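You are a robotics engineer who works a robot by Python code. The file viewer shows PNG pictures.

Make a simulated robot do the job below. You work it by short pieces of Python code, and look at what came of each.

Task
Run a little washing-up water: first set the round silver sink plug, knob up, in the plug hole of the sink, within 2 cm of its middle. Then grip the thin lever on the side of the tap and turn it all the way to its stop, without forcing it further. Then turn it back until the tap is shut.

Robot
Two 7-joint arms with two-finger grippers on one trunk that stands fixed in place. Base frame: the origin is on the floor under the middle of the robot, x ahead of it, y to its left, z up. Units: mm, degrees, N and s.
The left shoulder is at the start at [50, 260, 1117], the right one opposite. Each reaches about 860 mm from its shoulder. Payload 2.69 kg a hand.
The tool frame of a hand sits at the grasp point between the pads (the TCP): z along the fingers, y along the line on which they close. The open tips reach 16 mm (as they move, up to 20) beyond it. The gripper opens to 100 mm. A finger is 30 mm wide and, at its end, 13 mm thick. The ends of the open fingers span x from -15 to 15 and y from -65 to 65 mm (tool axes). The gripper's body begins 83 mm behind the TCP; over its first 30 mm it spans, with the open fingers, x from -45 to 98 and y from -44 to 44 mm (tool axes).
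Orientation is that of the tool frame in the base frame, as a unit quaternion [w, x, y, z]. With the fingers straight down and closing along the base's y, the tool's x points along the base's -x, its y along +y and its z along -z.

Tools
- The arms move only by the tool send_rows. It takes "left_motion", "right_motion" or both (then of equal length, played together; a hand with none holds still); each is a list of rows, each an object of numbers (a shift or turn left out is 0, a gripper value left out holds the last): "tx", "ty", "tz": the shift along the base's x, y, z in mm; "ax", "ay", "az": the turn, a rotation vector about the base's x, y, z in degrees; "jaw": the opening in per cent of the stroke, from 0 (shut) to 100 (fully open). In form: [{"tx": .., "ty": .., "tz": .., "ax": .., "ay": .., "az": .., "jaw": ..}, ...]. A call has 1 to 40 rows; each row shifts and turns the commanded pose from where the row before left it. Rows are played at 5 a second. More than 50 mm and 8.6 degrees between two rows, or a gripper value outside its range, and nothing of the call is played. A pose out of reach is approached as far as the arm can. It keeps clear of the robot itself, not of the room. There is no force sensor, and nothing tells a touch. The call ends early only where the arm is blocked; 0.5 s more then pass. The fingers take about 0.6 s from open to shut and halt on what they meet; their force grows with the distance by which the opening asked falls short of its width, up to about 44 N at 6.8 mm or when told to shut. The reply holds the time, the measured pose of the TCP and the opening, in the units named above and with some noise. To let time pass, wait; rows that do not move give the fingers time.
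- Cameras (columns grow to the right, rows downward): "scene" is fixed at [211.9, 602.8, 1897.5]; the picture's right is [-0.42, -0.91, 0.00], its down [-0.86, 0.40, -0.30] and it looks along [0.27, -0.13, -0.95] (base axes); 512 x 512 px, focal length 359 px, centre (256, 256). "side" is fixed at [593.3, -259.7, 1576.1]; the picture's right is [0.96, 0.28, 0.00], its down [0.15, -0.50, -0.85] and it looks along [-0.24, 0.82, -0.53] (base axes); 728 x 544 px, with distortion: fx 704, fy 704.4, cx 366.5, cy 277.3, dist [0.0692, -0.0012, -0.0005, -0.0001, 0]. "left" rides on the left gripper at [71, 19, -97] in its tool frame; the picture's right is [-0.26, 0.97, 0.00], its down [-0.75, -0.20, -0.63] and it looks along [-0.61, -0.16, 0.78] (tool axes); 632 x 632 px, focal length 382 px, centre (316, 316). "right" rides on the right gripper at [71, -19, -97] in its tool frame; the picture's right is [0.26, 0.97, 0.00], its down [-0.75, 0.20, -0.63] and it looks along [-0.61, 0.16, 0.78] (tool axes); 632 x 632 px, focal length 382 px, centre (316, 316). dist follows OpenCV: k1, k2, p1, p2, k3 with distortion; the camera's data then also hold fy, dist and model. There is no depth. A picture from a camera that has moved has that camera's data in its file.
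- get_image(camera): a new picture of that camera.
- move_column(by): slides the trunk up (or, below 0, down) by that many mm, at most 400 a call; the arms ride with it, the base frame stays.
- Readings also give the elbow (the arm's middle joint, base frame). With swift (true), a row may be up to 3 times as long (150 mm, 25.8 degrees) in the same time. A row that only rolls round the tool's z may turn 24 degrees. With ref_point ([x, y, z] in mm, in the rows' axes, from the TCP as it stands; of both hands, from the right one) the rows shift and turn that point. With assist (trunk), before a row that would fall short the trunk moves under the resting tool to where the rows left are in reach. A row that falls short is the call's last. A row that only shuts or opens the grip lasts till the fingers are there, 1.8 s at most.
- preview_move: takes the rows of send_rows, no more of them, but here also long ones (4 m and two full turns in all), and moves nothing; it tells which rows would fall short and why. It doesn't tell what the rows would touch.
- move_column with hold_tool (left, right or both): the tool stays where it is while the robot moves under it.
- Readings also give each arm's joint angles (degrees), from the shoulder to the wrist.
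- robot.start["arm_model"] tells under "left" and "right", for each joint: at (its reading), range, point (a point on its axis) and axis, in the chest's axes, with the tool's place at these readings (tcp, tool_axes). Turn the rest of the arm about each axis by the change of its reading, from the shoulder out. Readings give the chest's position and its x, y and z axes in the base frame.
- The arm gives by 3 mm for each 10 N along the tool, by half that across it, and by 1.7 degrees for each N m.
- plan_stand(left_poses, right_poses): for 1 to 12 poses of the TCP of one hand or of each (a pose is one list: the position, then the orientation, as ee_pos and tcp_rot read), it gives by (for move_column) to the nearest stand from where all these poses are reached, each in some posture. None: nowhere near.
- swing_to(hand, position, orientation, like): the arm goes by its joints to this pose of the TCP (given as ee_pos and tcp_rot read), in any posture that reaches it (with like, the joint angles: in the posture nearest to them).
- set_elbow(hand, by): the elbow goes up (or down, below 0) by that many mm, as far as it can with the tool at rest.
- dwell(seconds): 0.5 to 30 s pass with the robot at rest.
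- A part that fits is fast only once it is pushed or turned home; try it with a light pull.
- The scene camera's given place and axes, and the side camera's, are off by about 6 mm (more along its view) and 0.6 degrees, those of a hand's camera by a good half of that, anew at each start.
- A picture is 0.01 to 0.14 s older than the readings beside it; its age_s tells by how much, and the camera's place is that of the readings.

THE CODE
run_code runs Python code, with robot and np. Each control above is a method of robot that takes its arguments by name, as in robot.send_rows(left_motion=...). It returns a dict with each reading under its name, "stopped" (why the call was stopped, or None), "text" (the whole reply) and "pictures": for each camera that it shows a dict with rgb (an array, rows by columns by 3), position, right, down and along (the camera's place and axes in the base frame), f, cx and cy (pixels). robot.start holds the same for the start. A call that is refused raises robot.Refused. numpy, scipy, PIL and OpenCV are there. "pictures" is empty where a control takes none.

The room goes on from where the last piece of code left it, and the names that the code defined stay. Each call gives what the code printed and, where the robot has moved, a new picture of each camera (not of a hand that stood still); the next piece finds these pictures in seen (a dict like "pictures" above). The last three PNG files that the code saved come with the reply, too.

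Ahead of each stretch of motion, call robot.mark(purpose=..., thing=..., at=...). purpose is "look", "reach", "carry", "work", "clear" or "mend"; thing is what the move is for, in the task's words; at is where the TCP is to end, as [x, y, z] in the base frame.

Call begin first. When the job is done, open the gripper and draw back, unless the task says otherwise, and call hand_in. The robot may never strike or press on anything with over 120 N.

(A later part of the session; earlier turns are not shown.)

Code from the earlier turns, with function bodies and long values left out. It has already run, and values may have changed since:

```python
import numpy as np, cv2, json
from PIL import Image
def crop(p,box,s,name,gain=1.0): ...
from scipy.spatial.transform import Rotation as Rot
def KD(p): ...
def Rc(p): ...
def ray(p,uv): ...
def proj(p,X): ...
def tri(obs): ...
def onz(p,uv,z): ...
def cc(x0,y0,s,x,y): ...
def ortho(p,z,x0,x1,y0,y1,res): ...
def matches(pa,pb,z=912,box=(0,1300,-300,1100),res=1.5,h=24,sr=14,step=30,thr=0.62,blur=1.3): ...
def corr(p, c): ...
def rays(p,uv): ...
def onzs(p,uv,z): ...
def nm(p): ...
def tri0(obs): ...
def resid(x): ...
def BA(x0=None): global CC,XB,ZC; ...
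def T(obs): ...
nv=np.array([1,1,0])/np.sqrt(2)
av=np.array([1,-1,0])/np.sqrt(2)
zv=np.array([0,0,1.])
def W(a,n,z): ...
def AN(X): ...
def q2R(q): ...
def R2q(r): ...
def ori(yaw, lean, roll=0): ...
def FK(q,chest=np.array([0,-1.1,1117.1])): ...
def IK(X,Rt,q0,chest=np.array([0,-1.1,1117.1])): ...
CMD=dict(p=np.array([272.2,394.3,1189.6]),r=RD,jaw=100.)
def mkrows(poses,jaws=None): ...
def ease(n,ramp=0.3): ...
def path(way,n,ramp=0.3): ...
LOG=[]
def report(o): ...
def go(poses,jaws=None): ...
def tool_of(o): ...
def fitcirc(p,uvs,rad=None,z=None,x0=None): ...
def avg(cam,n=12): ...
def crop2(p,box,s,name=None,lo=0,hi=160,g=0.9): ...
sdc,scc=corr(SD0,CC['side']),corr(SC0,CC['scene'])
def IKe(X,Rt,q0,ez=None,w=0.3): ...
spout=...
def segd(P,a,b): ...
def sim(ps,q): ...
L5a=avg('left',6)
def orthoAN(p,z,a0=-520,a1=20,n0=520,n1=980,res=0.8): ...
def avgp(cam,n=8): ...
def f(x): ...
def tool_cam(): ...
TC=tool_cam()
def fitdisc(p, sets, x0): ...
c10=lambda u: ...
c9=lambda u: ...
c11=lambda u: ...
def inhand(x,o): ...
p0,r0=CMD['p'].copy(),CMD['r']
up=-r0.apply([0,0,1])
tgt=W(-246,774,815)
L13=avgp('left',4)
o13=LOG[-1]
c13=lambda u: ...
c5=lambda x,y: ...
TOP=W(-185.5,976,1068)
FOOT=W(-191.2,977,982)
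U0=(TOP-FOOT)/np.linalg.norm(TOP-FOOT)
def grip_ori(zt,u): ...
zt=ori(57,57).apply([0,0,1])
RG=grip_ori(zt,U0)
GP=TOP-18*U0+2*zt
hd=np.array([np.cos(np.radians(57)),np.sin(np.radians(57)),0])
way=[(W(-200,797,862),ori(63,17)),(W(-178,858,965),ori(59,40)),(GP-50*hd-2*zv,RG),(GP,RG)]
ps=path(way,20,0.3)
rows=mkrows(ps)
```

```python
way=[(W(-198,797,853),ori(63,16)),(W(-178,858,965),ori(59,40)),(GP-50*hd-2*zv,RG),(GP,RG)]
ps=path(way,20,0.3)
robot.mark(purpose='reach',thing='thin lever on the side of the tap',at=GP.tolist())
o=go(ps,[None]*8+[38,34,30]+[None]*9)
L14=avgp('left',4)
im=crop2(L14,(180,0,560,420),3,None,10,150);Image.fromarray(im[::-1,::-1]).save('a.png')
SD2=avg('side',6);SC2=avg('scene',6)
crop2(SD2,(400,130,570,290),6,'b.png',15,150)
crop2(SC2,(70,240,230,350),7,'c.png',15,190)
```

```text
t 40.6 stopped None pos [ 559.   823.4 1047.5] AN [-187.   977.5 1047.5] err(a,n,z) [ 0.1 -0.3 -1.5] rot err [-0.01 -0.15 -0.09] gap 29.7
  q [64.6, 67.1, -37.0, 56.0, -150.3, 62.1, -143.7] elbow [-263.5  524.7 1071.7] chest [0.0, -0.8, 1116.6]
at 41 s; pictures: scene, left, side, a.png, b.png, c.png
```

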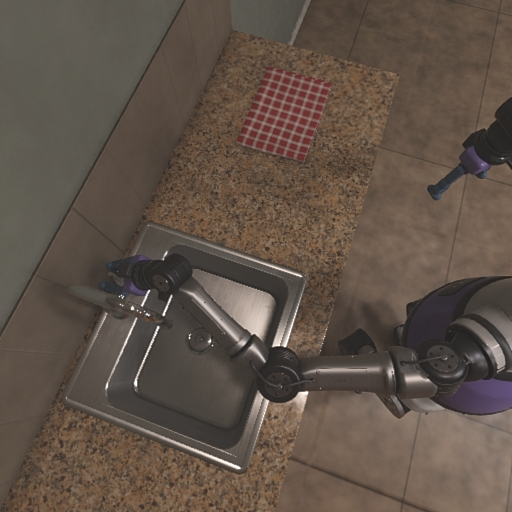

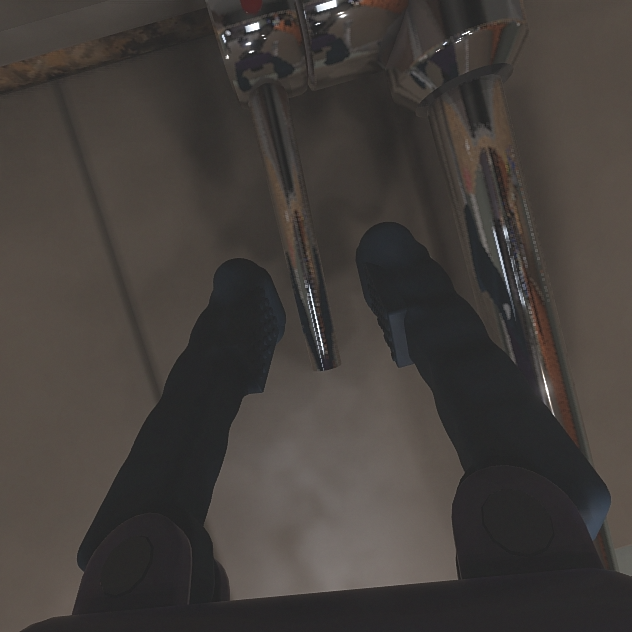

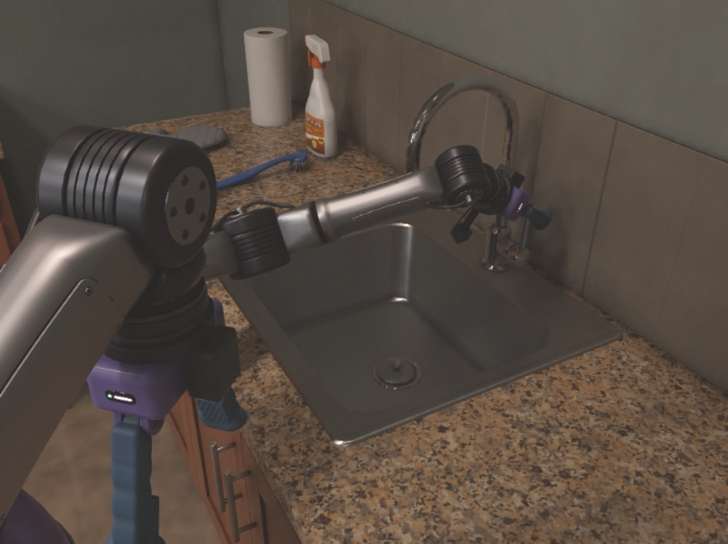

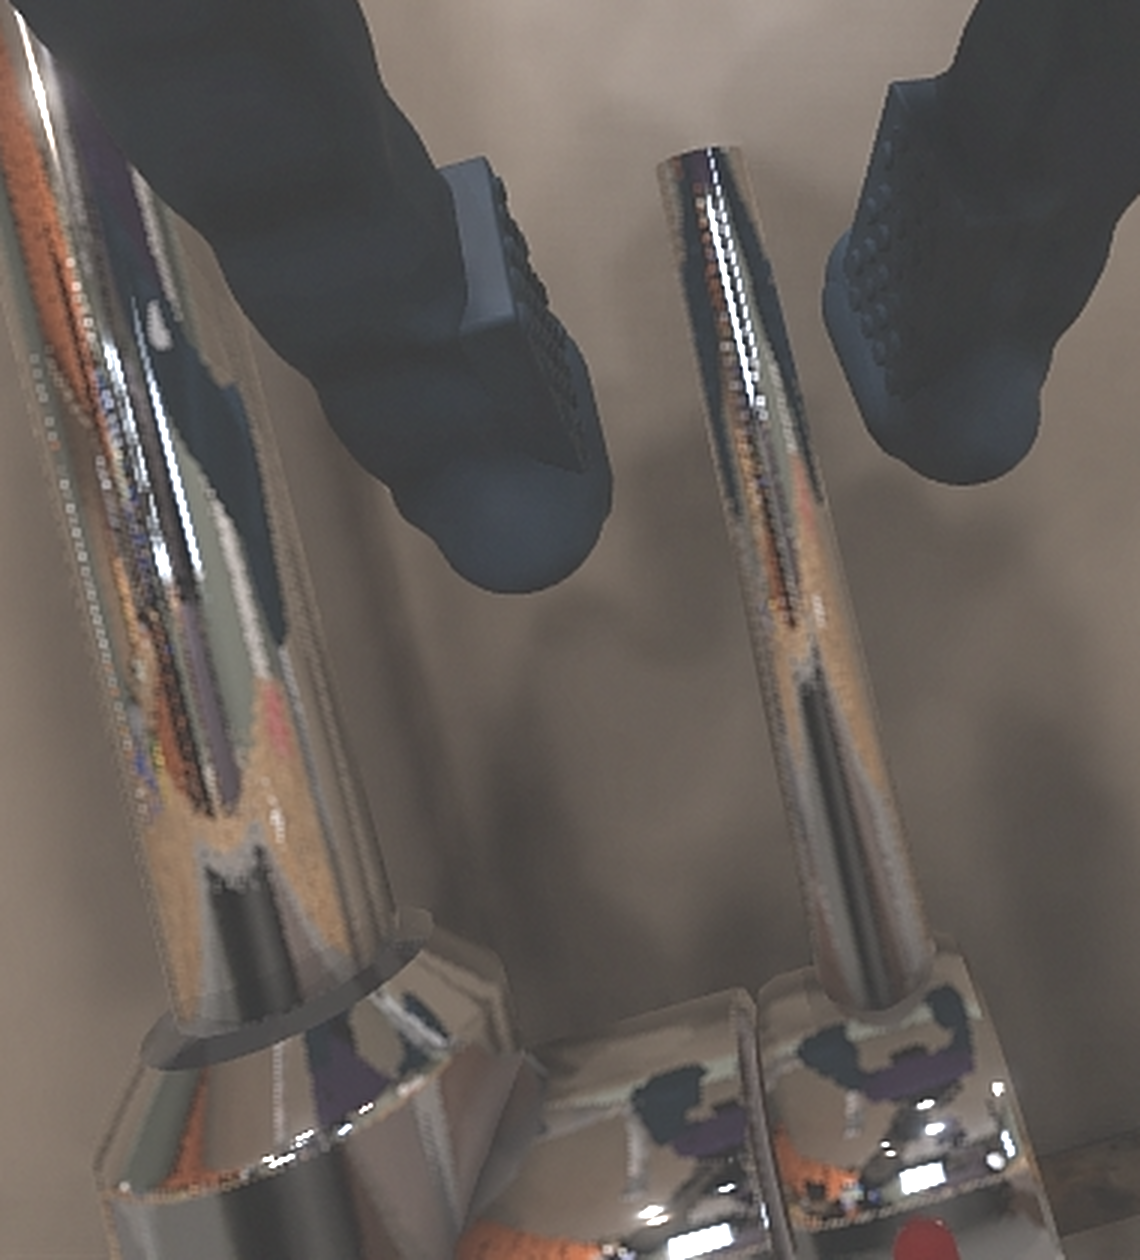

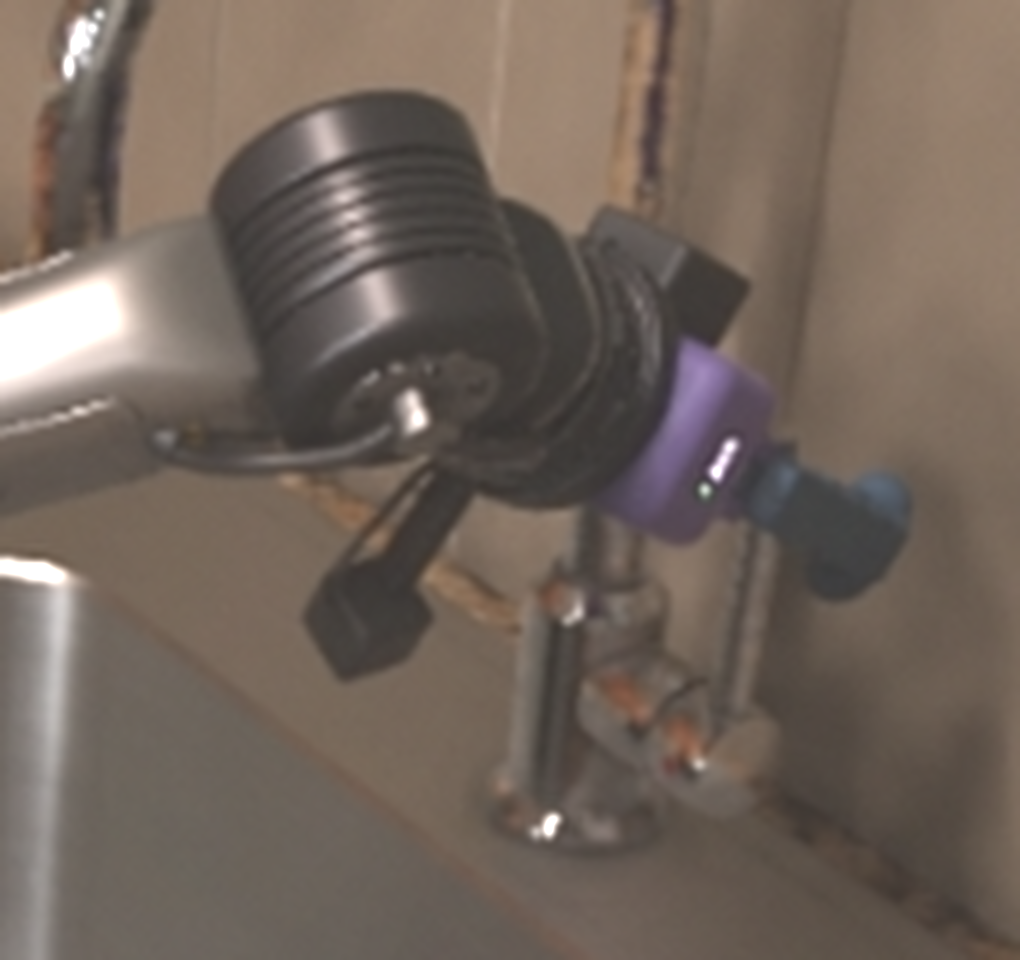

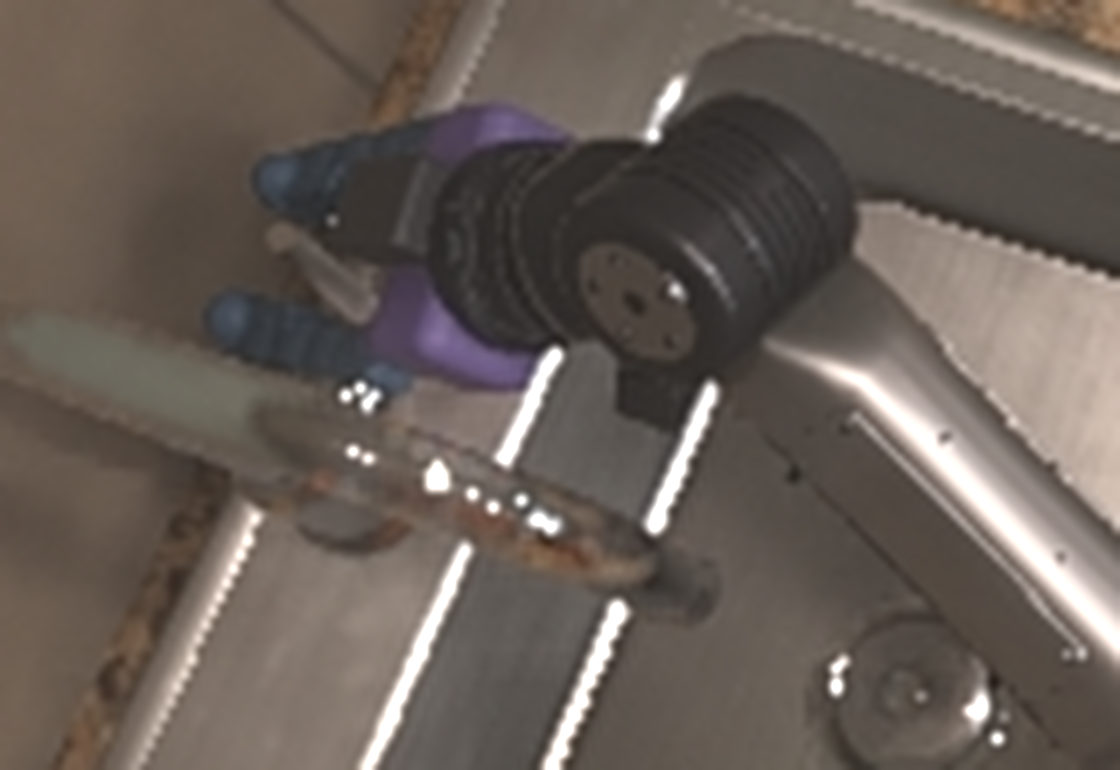

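```python
o14=LOG[-1]
c14=lambda x,y:(180+(1140-x)/3,(1260-y)/3)
p,r=tool_of(o14)
for lab,c in (('raw',np.zeros(6)),('fit',CC['left'])):
    A,B=corr(L5a,c),corr(L14,c)
    X,e=tri([(A,c5(479,52)),(B,c14(699,155))]);print(lab,'top',AN(X),e,r.inv().apply(X-p).round(1))
    X,e=tri([(A,c5(562,742)),(B,c14(925,1250))]);print('  red',AN(X),e)
    X,e=tri([(A,c5(558,606)),(B,c14(877,1010))]);print('  foot front',AN(X),e)
    X,e=tri([(A,c5(468,602)),(B,c14(745,990))]);print('  seam top',AN(X),e)
    for n0 in (974,978,982):
        for u in [(699,155),(772,500),(873,965)]:
            o_,d=ray(B,c14(*u));t=(n0-o_@nv)/(d@nv);X=o_+t*d;print('    ',n0,AN(X),r.inv().apply(X-p).round(1),end='')
        print()
X,e=tri([(L14,c14(699,155)),(corr(SC2,CC['scene']),cc(70,240,7,281,238)),(sdc,cc(470,190,11,652,138))]);print(AN(X),e)
print('tcp px',proj(L14,p),proj(TC,[0,0,0]))
for ul,ur in [(c14(962,408),c14(516,507))]:
    _,d1=ray(TC,ul);_,d2=ray(TC,ur);xx=7
    print((TC['position']+d1*(xx-71.5)/d1[0]).round(1),(TC['position']+d2*(xx-71.5)/d2[0]).round(1))
```

```text
raw top [-183.6  976.4 1069.5] [array([0.3, 0.4]), array([-0.5, -0.5])] [-17.6  -1.8 -13.5]
  red [-191.6  963.4  966.6] [array([-0.5,  0.3]), array([ 0.7, -0.6])]
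  foot front [-189.8  974.4  981.8] [array([ 0.6, -0.4]), array([-0.8,  0.8])]
  seam top [-203.9  981.3  983.5] [array([-1.2,  0.7]), array([ 1.7, -1.4])]
     974 [-183.7  974.  1069.2] [-16.1  -1.3 -15.3]     974 [-186.2  974.  1032.8] [14.3 -1.   5. ]     974 [-189.2  974.   986.1] [53.1 -0.9 31. ]
     978 [-183.6  978.  1070. ] [-19.   -2.  -12.5]     978 [-186.3  978.  1032.4] [12.4 -1.7  8.5]     978 [-189.4  978.   984.2] [52.6 -1.5 35.4]
     982 [-183.6  982.  1070.9] [-21.9  -2.7  -9.6]     982 [-186.3  982.  1032. ] [10.5 -2.3 12. ]     982 [-189.5  982.   982.2] [52.  -2.2 39.7]
fit top [-186.6  973.2 1066.8] [array([0.3, 0.4]), array([-0.5, -0.5])] [-13.8   1.5 -14.1]
  red [-194.9  962.1  963.9] [array([-0.7,  0.5]), array([ 1. , -0.9])]
  foot front [-193.3  973.   979.2] [array([ 0.4, -0.3]), array([-0.5,  0.5])]
  seam top [-207.3  979.9  980.9] [array([-1.4,  0.9]), array([ 2. , -1.6])]
     974 [-186.8  974.  1067.2] [-14.5   1.6 -13.6]     974 [-189.4  974.  1030.2] [16.2  2.   7. ]     974 [-192.6  974.   982.9] [55.7  2.2 33.3]
     978 [-186.7  978.  1068.1] [-17.5   1.  -10.8]     978 [-189.5  978.  1029.9] [14.4  1.4 10.5]     978 [-192.8  978.   981. ] [55.1  1.6 37.7]
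     982 [-186.7  982.  1068.9] [-20.4   0.3  -8. ]     982 [-189.6  982.  1029.5] [12.5  0.7 13.9]     982 [-193.  982.  979.] [54.6  1.  42.1]
[-185.   977.6 1068.4] [array([ 3.1, -5.7]), array([ 0.8, -0.5]), array([ 0.4, -1.2])]
tcp px [317.89611665 298.61121911] [316.29139656 304.12759254]
[  7.  -25.3  11. ] [ 7.  25.5 10.4]
at 41 s; pictures: none, as the robot has not moved
```

```python
tgt=CMD['p']+CMD['r'].apply([0,-1.2,0])
robot.mark(purpose='reach',thing='thin lever on the side of the tap',at=tgt.tolist())
o=go([(tgt,CMD['r'])]*3,[18,10,2])
o=robot.dwell(seconds=0.5);report(o);LOG.append(o)
L15=avgp('left',6)
im=crop2(L15,(180,0,560,420),3,None,10,150);Image.fromarray(im[::-1,::-1]).save('a.png')
SD3=avg('side',6);SC3=avg('scene',6)
```

```text
t 41.7 stopped None pos [ 561.7  823.  1047.9] AN [-184.8  979.1 1047.9] err(a,n,z) [ 1.1  1.1 -1. ] rot err [-0.08 -0.02 -0.01] gap 9.1
  q [64.7, 66.9, -37.0, 55.9, -150.5, 62.2, -143.7] elbow [-264.8  523.3 1067.7] chest [0.0, -0.8, 1116.6]
t 42.2 stopped None pos [ 561.7  823.  1047.9] AN [-184.8  979.1 1047.9] err(a,n,z) [ 1.1  1.1 -1. ] rot err [-0.08 -0.02 -0.01] gap 9.1
  q [64.7, 66.9, -37.0, 55.9, -150.5, 62.2, -143.7] elbow [-264.8  523.3 1067.7] chest [0.0, -0.8, 1116.6]
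at 42 s; pictures: scene, left, side, a.png
```

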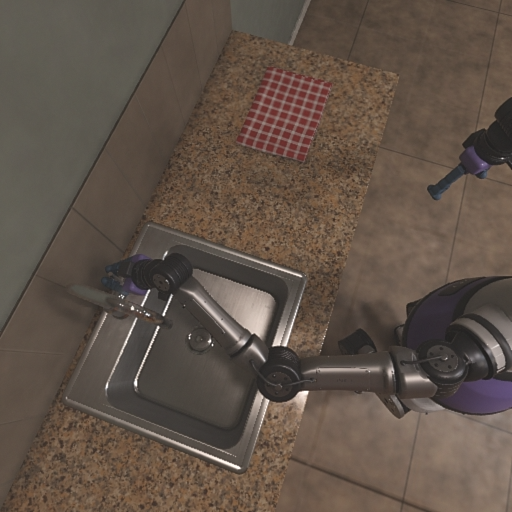

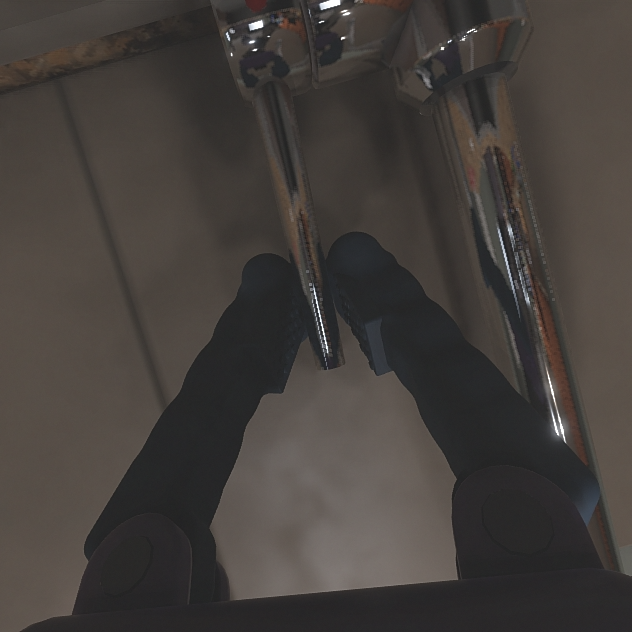

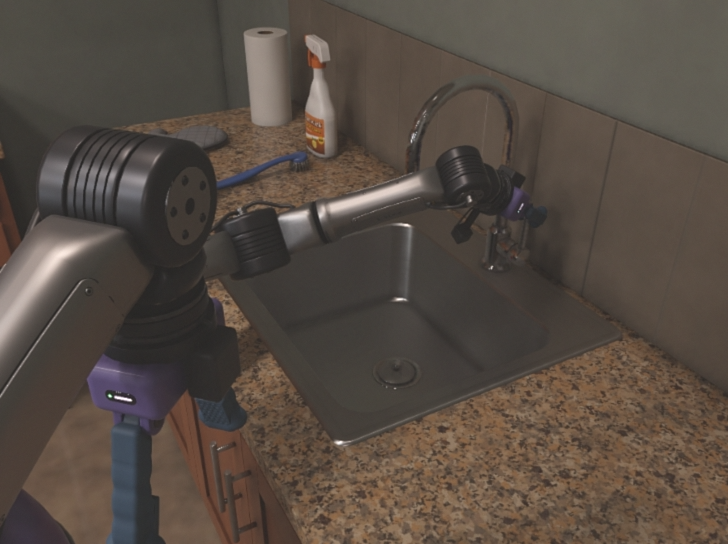

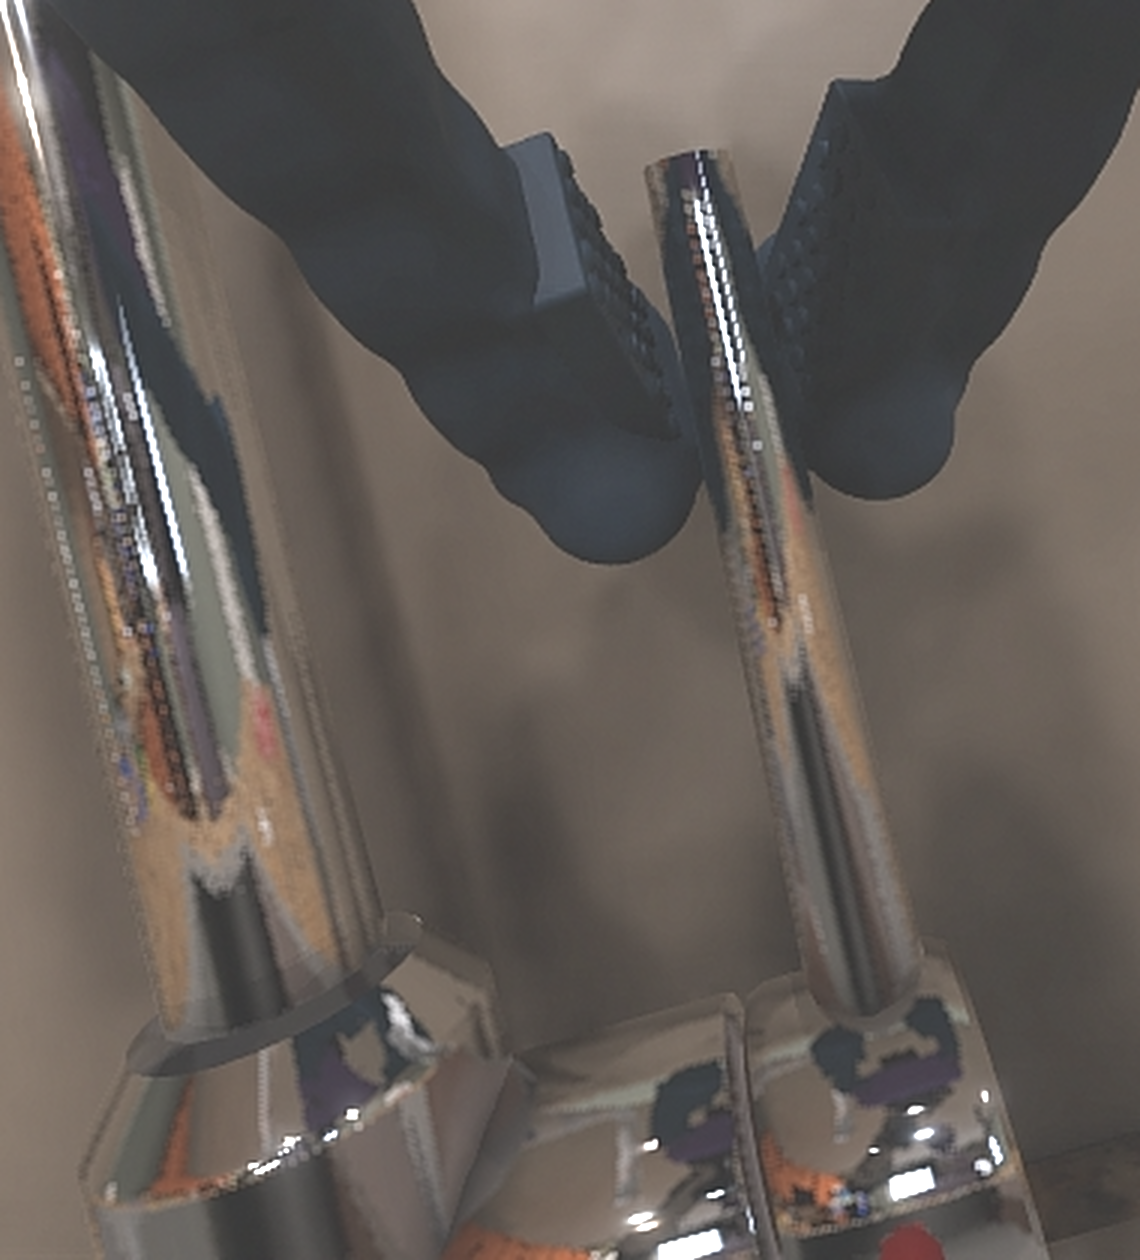

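```python
P_G,R_G=CMD['p'].copy(),CMD['r']
PIV=W(-196,977.5,965.5)
def poseB(th,piv=None):
    piv=PIV if piv is None else piv
    axis=np.cross(zv,av)   # turns the top outward
    Q=Rot.from_rotvec(axis*np.radians(th));return piv+Q.apply(P_G-piv),Q*R_G
def shift(A,B,box,sr=25):
    x0,y0,x1,y1=box
    g=lambda I:(lambda f:cv2.GaussianBlur(f,(0,0),0.8)-cv2.GaussianBlur(f,(0,0),5))(np.minimum(I['rgb'].astype(np.float32).mean(2),120))
    a=g(A);b=np.pad(g(B),sr,mode='constant')
    r=cv2.matchTemplate(b[y0:y1+2*sr,x0:x1+2*sr],a[y0:y1,x0:x1],cv2.TM_CCOEFF_NORMED)
    _,m,_,(u,v)=cv2.minMaxLoc(r)
    try:
        du=0.5*(r[v,u-1]-r[v,u+1])/(r[v,u-1]-2*m+r[v,u+1]);dv=0.5*(r[v-1,u]-r[v+1,u])/(r[v-1,u]-2*m+r[v+1,u])
    except IndexError: du=dv=0
    return round(float(u+du-sr),2),round(float(v+dv-sr),2),round(m,2)
BOX={'body':(390,30,530,115),'cap':(225,20,305,105),'rodtop':(310,345,350,380),'column':(500,330,580,440)}
def cmp(A,B): print({k:shift(A,B,b) for k,b in BOX.items()})
cmp(L14,L15)
pb=poseB(2.0);print(AN(pb[0]-P_G))
robot.mark(purpose='work',thing='thin lever on the side of the tap',at=pb[0].tolist())
o=go([poseB(1.0),pb])
o=robot.dwell(seconds=0.5);report(o)
L16=avgp('left',6);cmp(L15,L16)
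def pred(X,pose0,pose1):
    return proj(TC,pose1[1].inv().apply(X-pose1[0]))-proj(TC,pose0[1].inv().apply(X-pose0[0]))
print('if free: body',pred(W(-250,958,992),(P_G,R_G),pb),'column',pred(W(-250,966,1080),(P_G,R_G),pb))
im=crop2(L16,(180,0,560,420),3,None,10,150);Image.fromarray(im[::-1,::-1]).save('a.png')
```

```text
{'body': (4.31, -1.69, 0.7), 'cap': (3.88, -1.95, 0.88), 'rodtop': (4.06, -1.19, 0.91), 'column': (4.01, -3.0, 0.69)}
[ 2.9  0.  -0.4]
t 42.9 stopped None pos [ 562.2  822.9 1047.9] AN [-184.3  979.4 1047.9] err(a,n,z) [-1.4  1.4 -0.6] rot err [ 0.42 -0.13 -0.01] gap 9.1
  q [64.8, 66.7, -37.8, 56.2, -152.3, 62.4, -143.5] elbow [-265.1  525.2 1070.5] chest [-0.1, -0.4, 1116.6]
t 43.4 stopped None pos [ 562.2  822.9 1047.9] AN [-184.3  979.4 1047.9] err(a,n,z) [-1.4  1.4 -0.6] rot err [ 0.4  -0.07  0.2 ] gap 9.1
  q [64.9, 66.7, -37.8, 56.2, -152.3, 62.4, -143.5] elbow [-265.1  525.2 1070.5] chest [-0.2, -0.5, 1116.6]
{'body': (-6.83, -5.56, 0.87), 'cap': (-8.58, 0.86, 0.88), 'rodtop': (3.01, -0.49, 0.83), 'column': (3.04, -8.37, 0.71)}
if free: body [ 1.57123776 -8.55760693] column [ 11.46409538 -10.08923732]
at 43 s; pictures: scene, left, side, a.png
```

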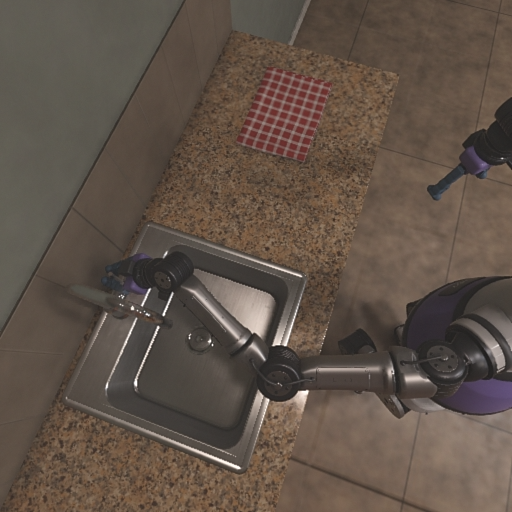

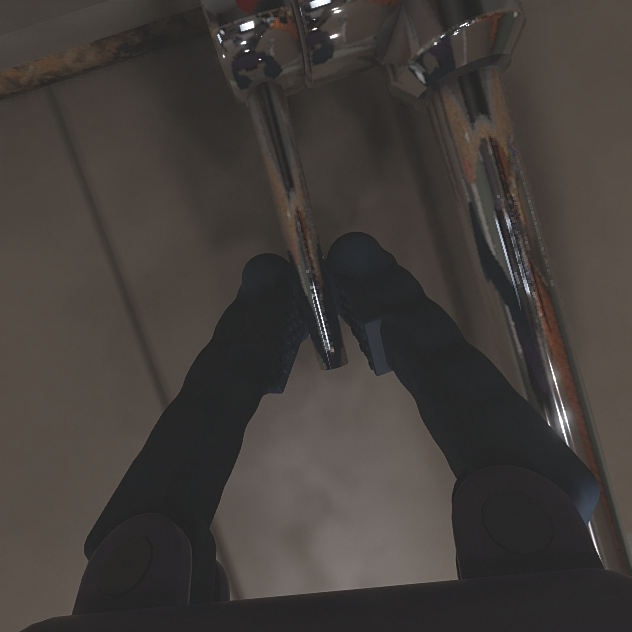

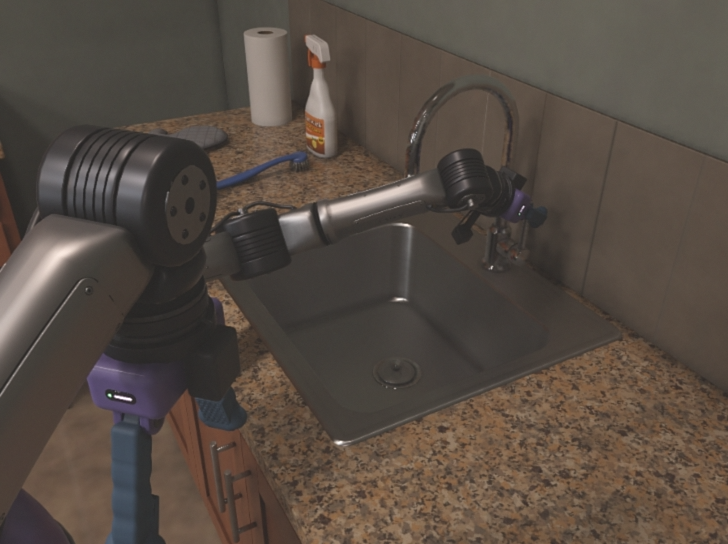

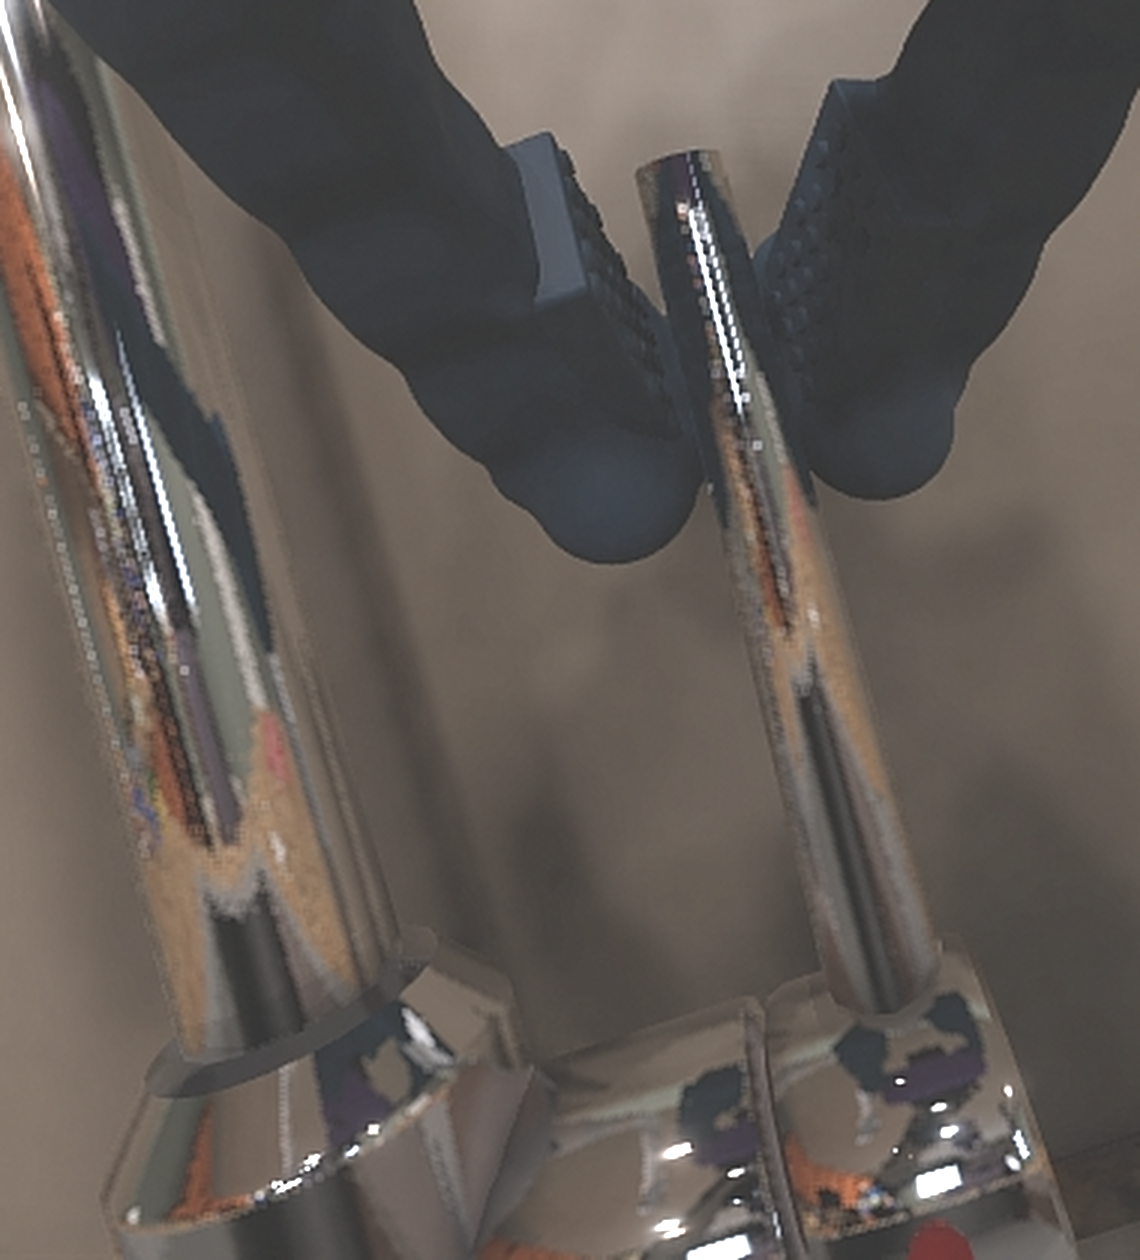

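```python
CT=np.array([8.,0,5.])
C0=P_G+R_G.apply(CT);print(AN(C0))
AXA=np.cross(zv,-nv)   # turns the top toward the robot
def poseA(th,k=0.0,piv=None):
    piv=PIV if piv is None else piv
    Q=Rot.from_rotvec(AXA*np.radians(th));r=Rot.from_rotvec(AXA*np.radians(th*k))*R_G
    return piv+Q.apply(C0-piv)-r.apply(CT),r
pa=poseA(3.2);print(AN(pa[0]-P_G))
robot.mark(purpose='work',thing='thin lever on the side of the tap',at=pa[0].tolist())
o=go([poseA(0.8),poseA(2.0),pa])
L17=avgp('left',6);cmp(L15,L17)
print('if free: body',pred(W(-250,958,992),(P_G,R_G),pa),'column',pred(W(-250,966,1080),(P_G,R_G),pa))
im=crop2(L17,(180,0,560,420),3,None,10,150);Image.fromarray(im[::-1,::-1]).save('a.png')
```

```text
[-186.4  977.8 1039.5]
[ 0.  -4.1 -0.1]
t 44.5 stopped None pos [ 560.1  821.8 1048.3] AN [-185.   977.2 1048.3] err(a,n,z) [ 0.8  3.2 -0.5] rot err [ 0.24 -0.01 -0.28] gap 9.1
  q [64.0, 67.6, -37.1, 57.0, -150.1, 62.1, -143.1] elbow [-268.7  523.5 1069.6] chest [0.4, -0.6, 1116.6]
{'body': (-1.26, 2.41, 0.89), 'cap': (0.37, 2.99, 0.93), 'rodtop': (-0.01, 1.55, 0.66), 'column': (-3.92, -3.96, 0.95)}
if free: body [-7.58564492 11.07243061] column [-8.70060977 -1.7888628 ]
at 45 s; pictures: scene, left, side, a.png
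```

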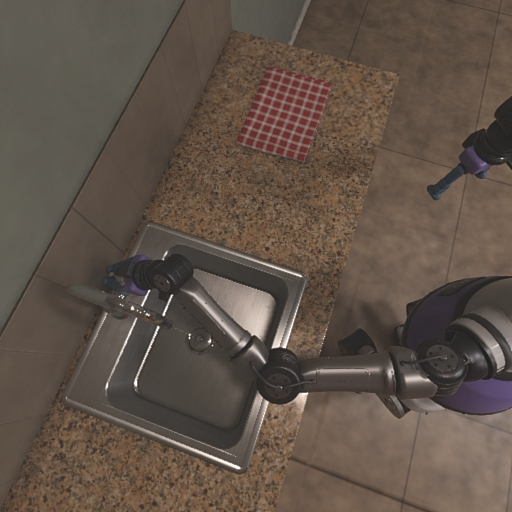

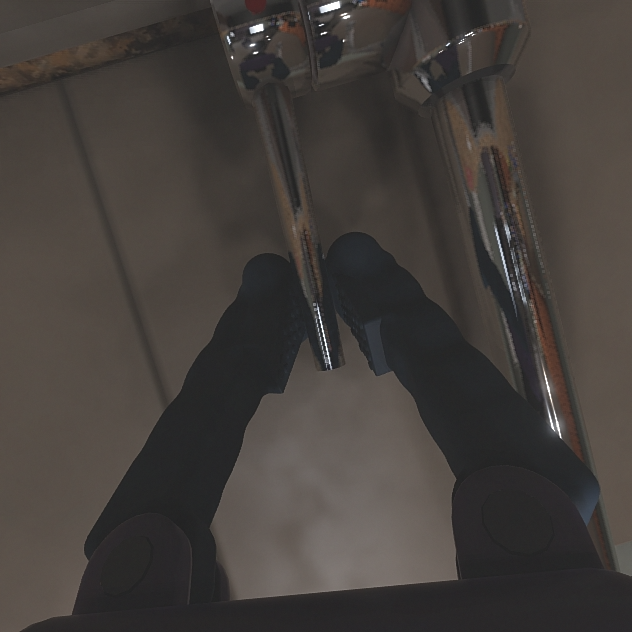

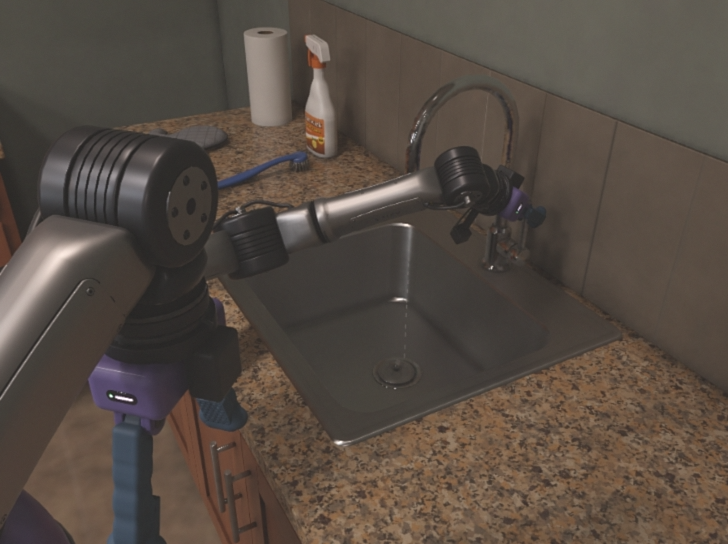

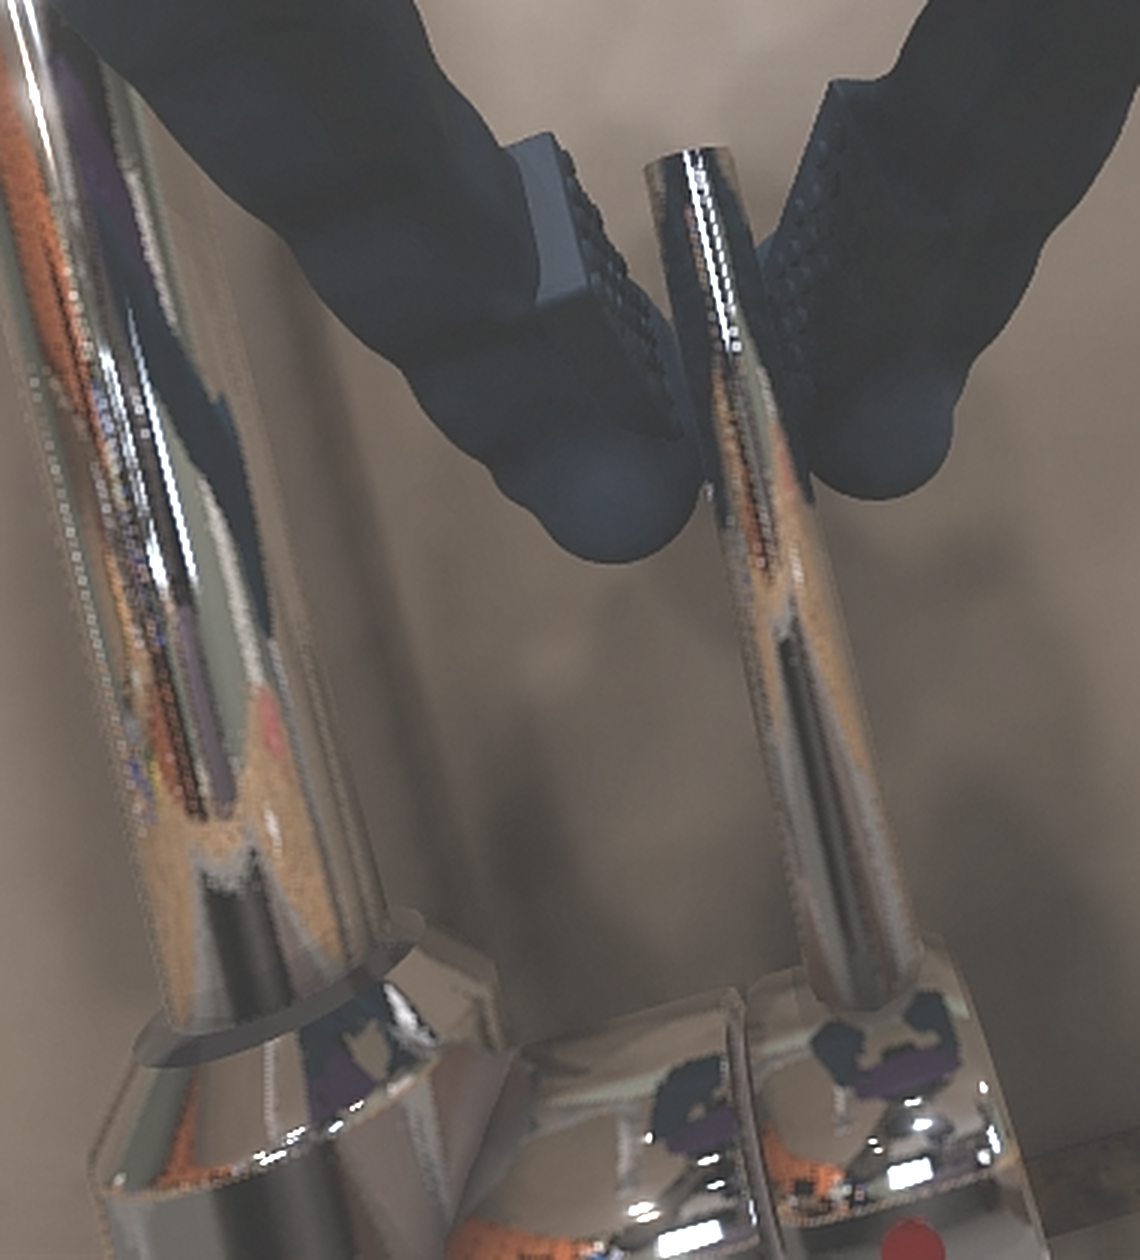

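```python
CH=np.array(LOG[-1]['chest position'])
CT=np.array([9.5,0,4.3]);C0=P_G+R_G.apply(CT)
stream=np.array([W(-250,787,z) for z in np.arange(750,1109,8)])
for k in (0.0,0.35):
    q=np.array(LOG[-1]['left_joint angles'])
    for th in range(0,91,5):
        p,r=poseA(th,k);q,e=IK(p,r,q,CH);pts=FK(q,CH)[2];u=r.inv().apply(Rot.from_rotvec(AXA*np.radians(th)).apply(U0))
        cam=p+r.apply([80,19,-97])
        if th%15==0: print(k,th,AN(p).round(),'hand',round(segd(spout,p-83*r.apply([0,0,1]),pts[5])),'fore',round(segd(spout,pts[5],pts[3])),'cam',AN(cam).round(),'elb z',round(pts[3][2]),q.round(),round(e,1),'rod',u.round(2))
```

```text
0.0 0 [-186.  978. 1049.] hand 103 fore 84 cam [-184.  852. 1036.] elb z 1071 [  65.   67.  -37.   56. -150.   62. -143.] 0.0 rod [-0.83  0.   -0.56]
0.0 15 [-186.  959. 1046.] hand 99 fore 88 cam [-184.  833. 1033.] elb z 1071 [  60.   71.  -37.   64. -149.   64. -139.] 0.0 rod [-0.65  0.04 -0.76]
0.0 30 [-186.  942. 1038.] hand 95 fore 93 cam [-184.  815. 1026.] elb z 1074 [  55.   75.  -37.   70. -147.   65. -134.] 0.0 rod [-0.44  0.07 -0.9 ]
0.0 45 [-186.  927. 1027.] hand 92 fore 99 cam [-184.  800. 1014.] elb z 1080 [  51.   78.  -38.   75. -145.   64. -129.] 0.0 rod [-0.19  0.1  -0.98]
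0.0 60 [-186.  915. 1011.] hand 92 fore 104 cam [-184.  789.  998.] elb z 1085 [  47.   81.  -39.   79. -145.   63. -124.] 0.0 rod [ 0.07  0.11 -0.99]
0.0 75 [-186.  908.  994.] hand 96 fore 108 cam [-184.  782.  981.] elb z 1088 [  44.   83.  -40.   81. -145.   62. -120.] 0.0 rod [ 0.32  0.11 -0.94]
0.0 90 [-186.  906.  975.] hand 104 fore 112 cam [-184.  780.  962.] elb z 1087 [  42.   83.  -41.   81. -146.   60. -117.] 0.0 rod [ 0.56  0.1  -0.82]
0.35 0 [-186.  978. 1049.] hand 103 fore 84 cam [-184.  852. 1036.] elb z 1071 [  65.   67.  -37.   56. -150.   62. -143.] 0.0 rod [-0.83  0.   -0.56]
0.35 15 [-186.  958. 1046.] hand 97 fore 90 cam [-184.  833. 1022.] elb z 1071 [  55.   74.  -37.   68. -152.   60. -132.] 0.0 rod [-0.72  0.03 -0.69]
0.35 30 [-186.  940. 1039.] hand 93 fore 101 cam [-184.  818. 1003.] elb z 1079 [  47.   80.  -39.   77. -156.   57. -118.] 0.0 rod [-0.59  0.05 -0.8 ]
0.35 45 [-186.  924. 1027.] hand 97 fore 114 cam [-184.  806.  980.] elb z 1101 [  57.   85.  -59.   83. -162.   54. -101.] 0.1 rod [-0.45  0.07 -0.89]
0.35 60 [-186.  912. 1011.] hand 108 fore 123 cam [-184.  798.  954.] elb z 1138 [ 133.   84. -145.   85. -162.   53.  -88.] 17.9 rod [-0.29  0.09 -0.95]
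0.35 75 [-186.  904.  993.] hand 123 fore 131 cam [-184.  796.  926.] elb z 1145 [ 130.   81. -145.   83. -162.   54.  -83.] 39.7 rod [-0.13  0.1  -0.99]
0.35 90 [-186.  900.  974.] hand 148 fore 146 cam [-184.  799.  897.] elb z 1157 [ 122.   74. -145.   80. -162.   57.  -73.] 55.5 rod [ 0.04  0.11 -0.99]
at 45 s; pictures: none, as the robot has not moved
```

```python
def poseL(th):
    Q=Rot.from_rotvec(AXA*np.radians(th));r=Rot.from_rotvec(AXA*np.radians(9*np.tanh(th/36)))*R_G
    return PIV+Q.apply(C0-PIV)-r.apply(CT),r
def cpt(o):
    p,r=tool_of(o);pf,rf,_=FK(np.array(o['left_joint angles']),CH)
    return p+r.apply(CT),pf+rf.apply(CT)
o15=[o for o in LOG if o['t']==42.2][0]
B1,B2=cpt(o15);print(AN(B1-C0),AN(B2-C0))
OFF1=W(0.6,0.5,-1.0);OFF2=B2-C0
def ang(X):
    d=X-PIV;d0=C0-PIV
    return np.degrees(np.arctan2(-d@nv,d[2])-np.arctan2(-d0@nv,d0[2])),np.hypot(d@nv,d[2])-np.hypot(d0@nv,d0[2])
TH=3.2;HIST=[]
def turn(ths):
    global TH
    ps=[poseL(t) for t in ths]
    o=robot.send_rows(left_motion=mkrows(ps));CMD['p'],CMD['r']=ps[-1];LOG.append(o);TH=ths[-1]
    a,b=cpt(o);(t1,r1),(t2,r2)=ang(a-OFF1),ang(b-OFF2)
    HIST.append((TH,t1,t2))
    print(f"t {o['t']} cmd {TH:.1f} read {t1:.1f} fk {t2:.1f} lag {TH-t1:.1f} {TH-t2:.1f} rad {r1:.1f} {r2:.1f} a {(a-OFF1-C0)@av:.1f} gap {o['left_finger_gap']} q5 {o['left_joint angles'][4]} elb {o['left_elbow'][2]} {o['stopped']}")
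    return TH-t1,TH-t2
robot.mark(purpose='work',thing='thin lever on the side of the tap',at=poseL(20)[0].tolist())
turn(list(3.2+(20-3.2)*ease(6,0.25)))
L18=avgp('left',2)
im=crop2(L18,(150,0,560,460),2,None,10,150);Image.fromarray(im[::-1,::-1]).save('a.png')
```

```text
[ 1.1  1.1 -1. ] [1.3 0.2 0.5]
t 46.7 cmd 20.0 read 17.1 fk 17.3 lag 2.9 2.7 rad 1.7 1.6 a -0.6 gap 8.0 q5 -151.1 elb 1070.7 None
at 47 s; pictures: scene, left, side, a.png
```

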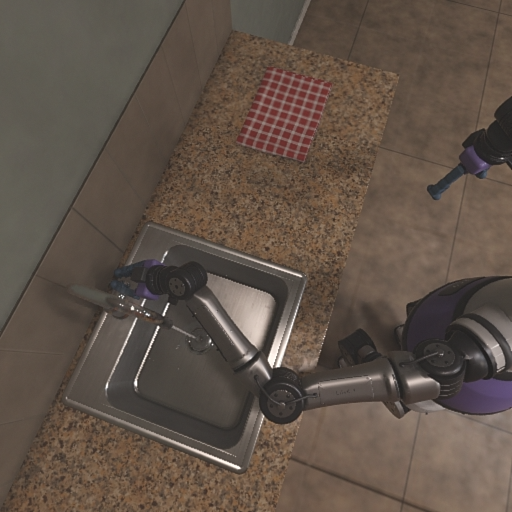

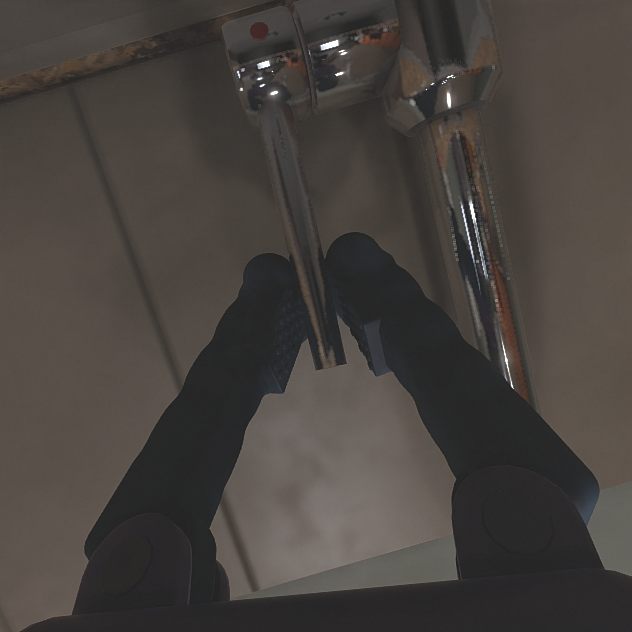

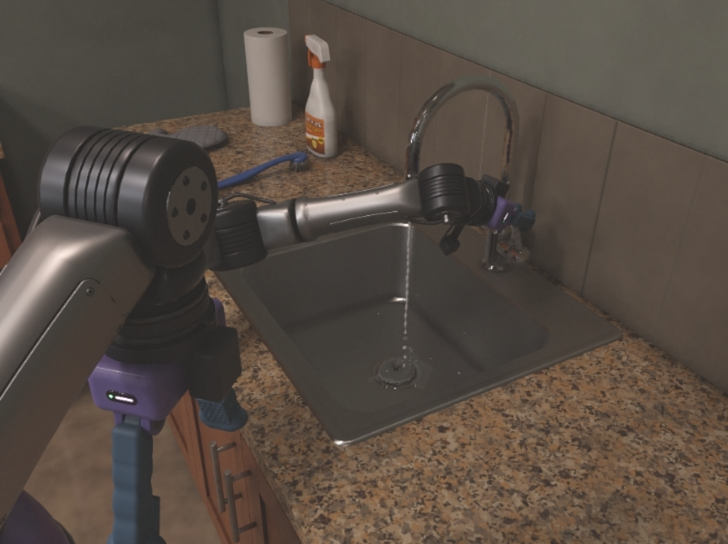

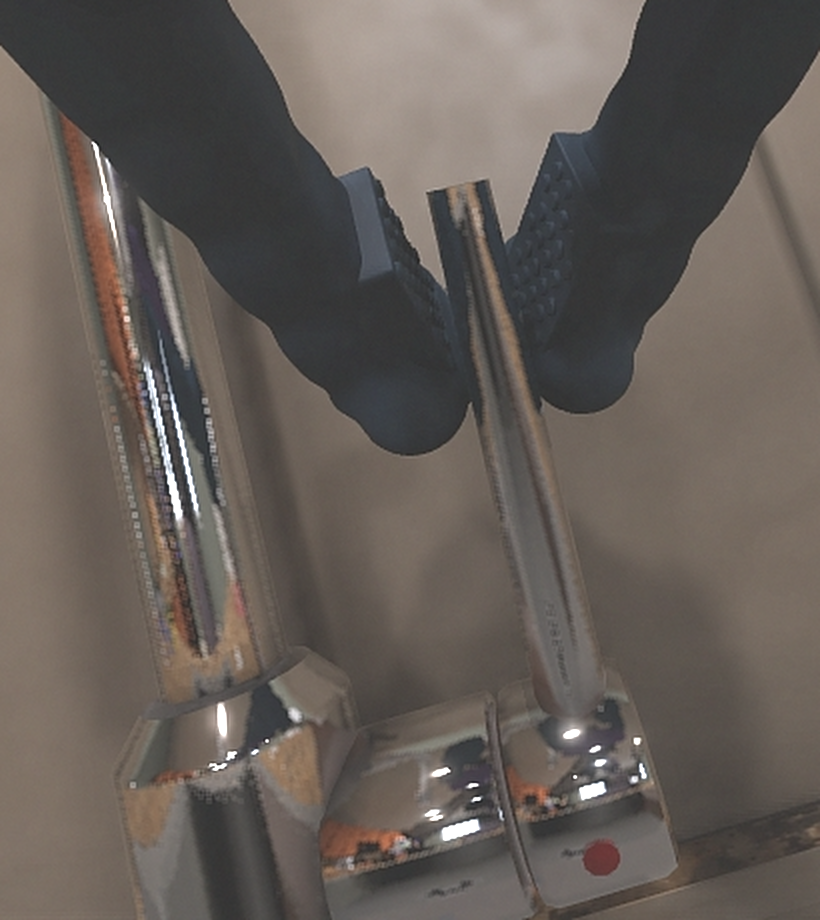

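```python
robot.mark(purpose='work',thing='thin lever on the side of the tap',at=poseL(47)[0].tolist())
IM=[(TH,L18)];lags=[2.8]
while TH<46:
    l=np.mean(turn([TH+3.0]))
    IM.append((TH,robot.get_image(camera='left')['pictures']['left']))
    if l>np.median(lags[-4:])+1.4 or l>4.8 or LOG[-1]['stopped'] or LOG[-1]['left_finger_gap']<5: break
    lags.append(l)
ims=[crop2(p,(170,0,520,420),1,None,10,150)[::-1,::-1] for t,p in IM[-3:]]
Image.fromarray(np.hstack(ims)).save('a.png')
```

```text
t 47.7 cmd 23.0 read 20.6 fk 20.7 lag 2.4 2.3 rad 1.2 0.8 a 0.3 gap 8.0 q5 -151.0 elb 1071.4 None
t 48.6 cmd 26.0 read 24.0 fk 23.8 lag 2.0 2.2 rad 1.3 1.6 a 0.0 gap 7.5 q5 -151.0 elb 1073.0 None
t 49.3 cmd 29.0 read 27.0 fk 26.5 lag 2.0 2.5 rad 2.6 1.7 a 1.2 gap 7.5 q5 -151.5 elb 1074.3 None
t 50.0 cmd 32.0 read 28.7 fk 29.1 lag 3.3 2.9 rad 1.8 1.0 a -0.2 gap 7.1 q5 -151.7 elb 1074.9 None
t 51.3 cmd 35.0 read 32.8 fk 33.0 lag 2.2 2.0 rad 0.0 0.3 a -1.5 gap 0.1 q5 -151.5 elb 1082.9 None
at 51 s; pictures: scene, left, side, a.png
```

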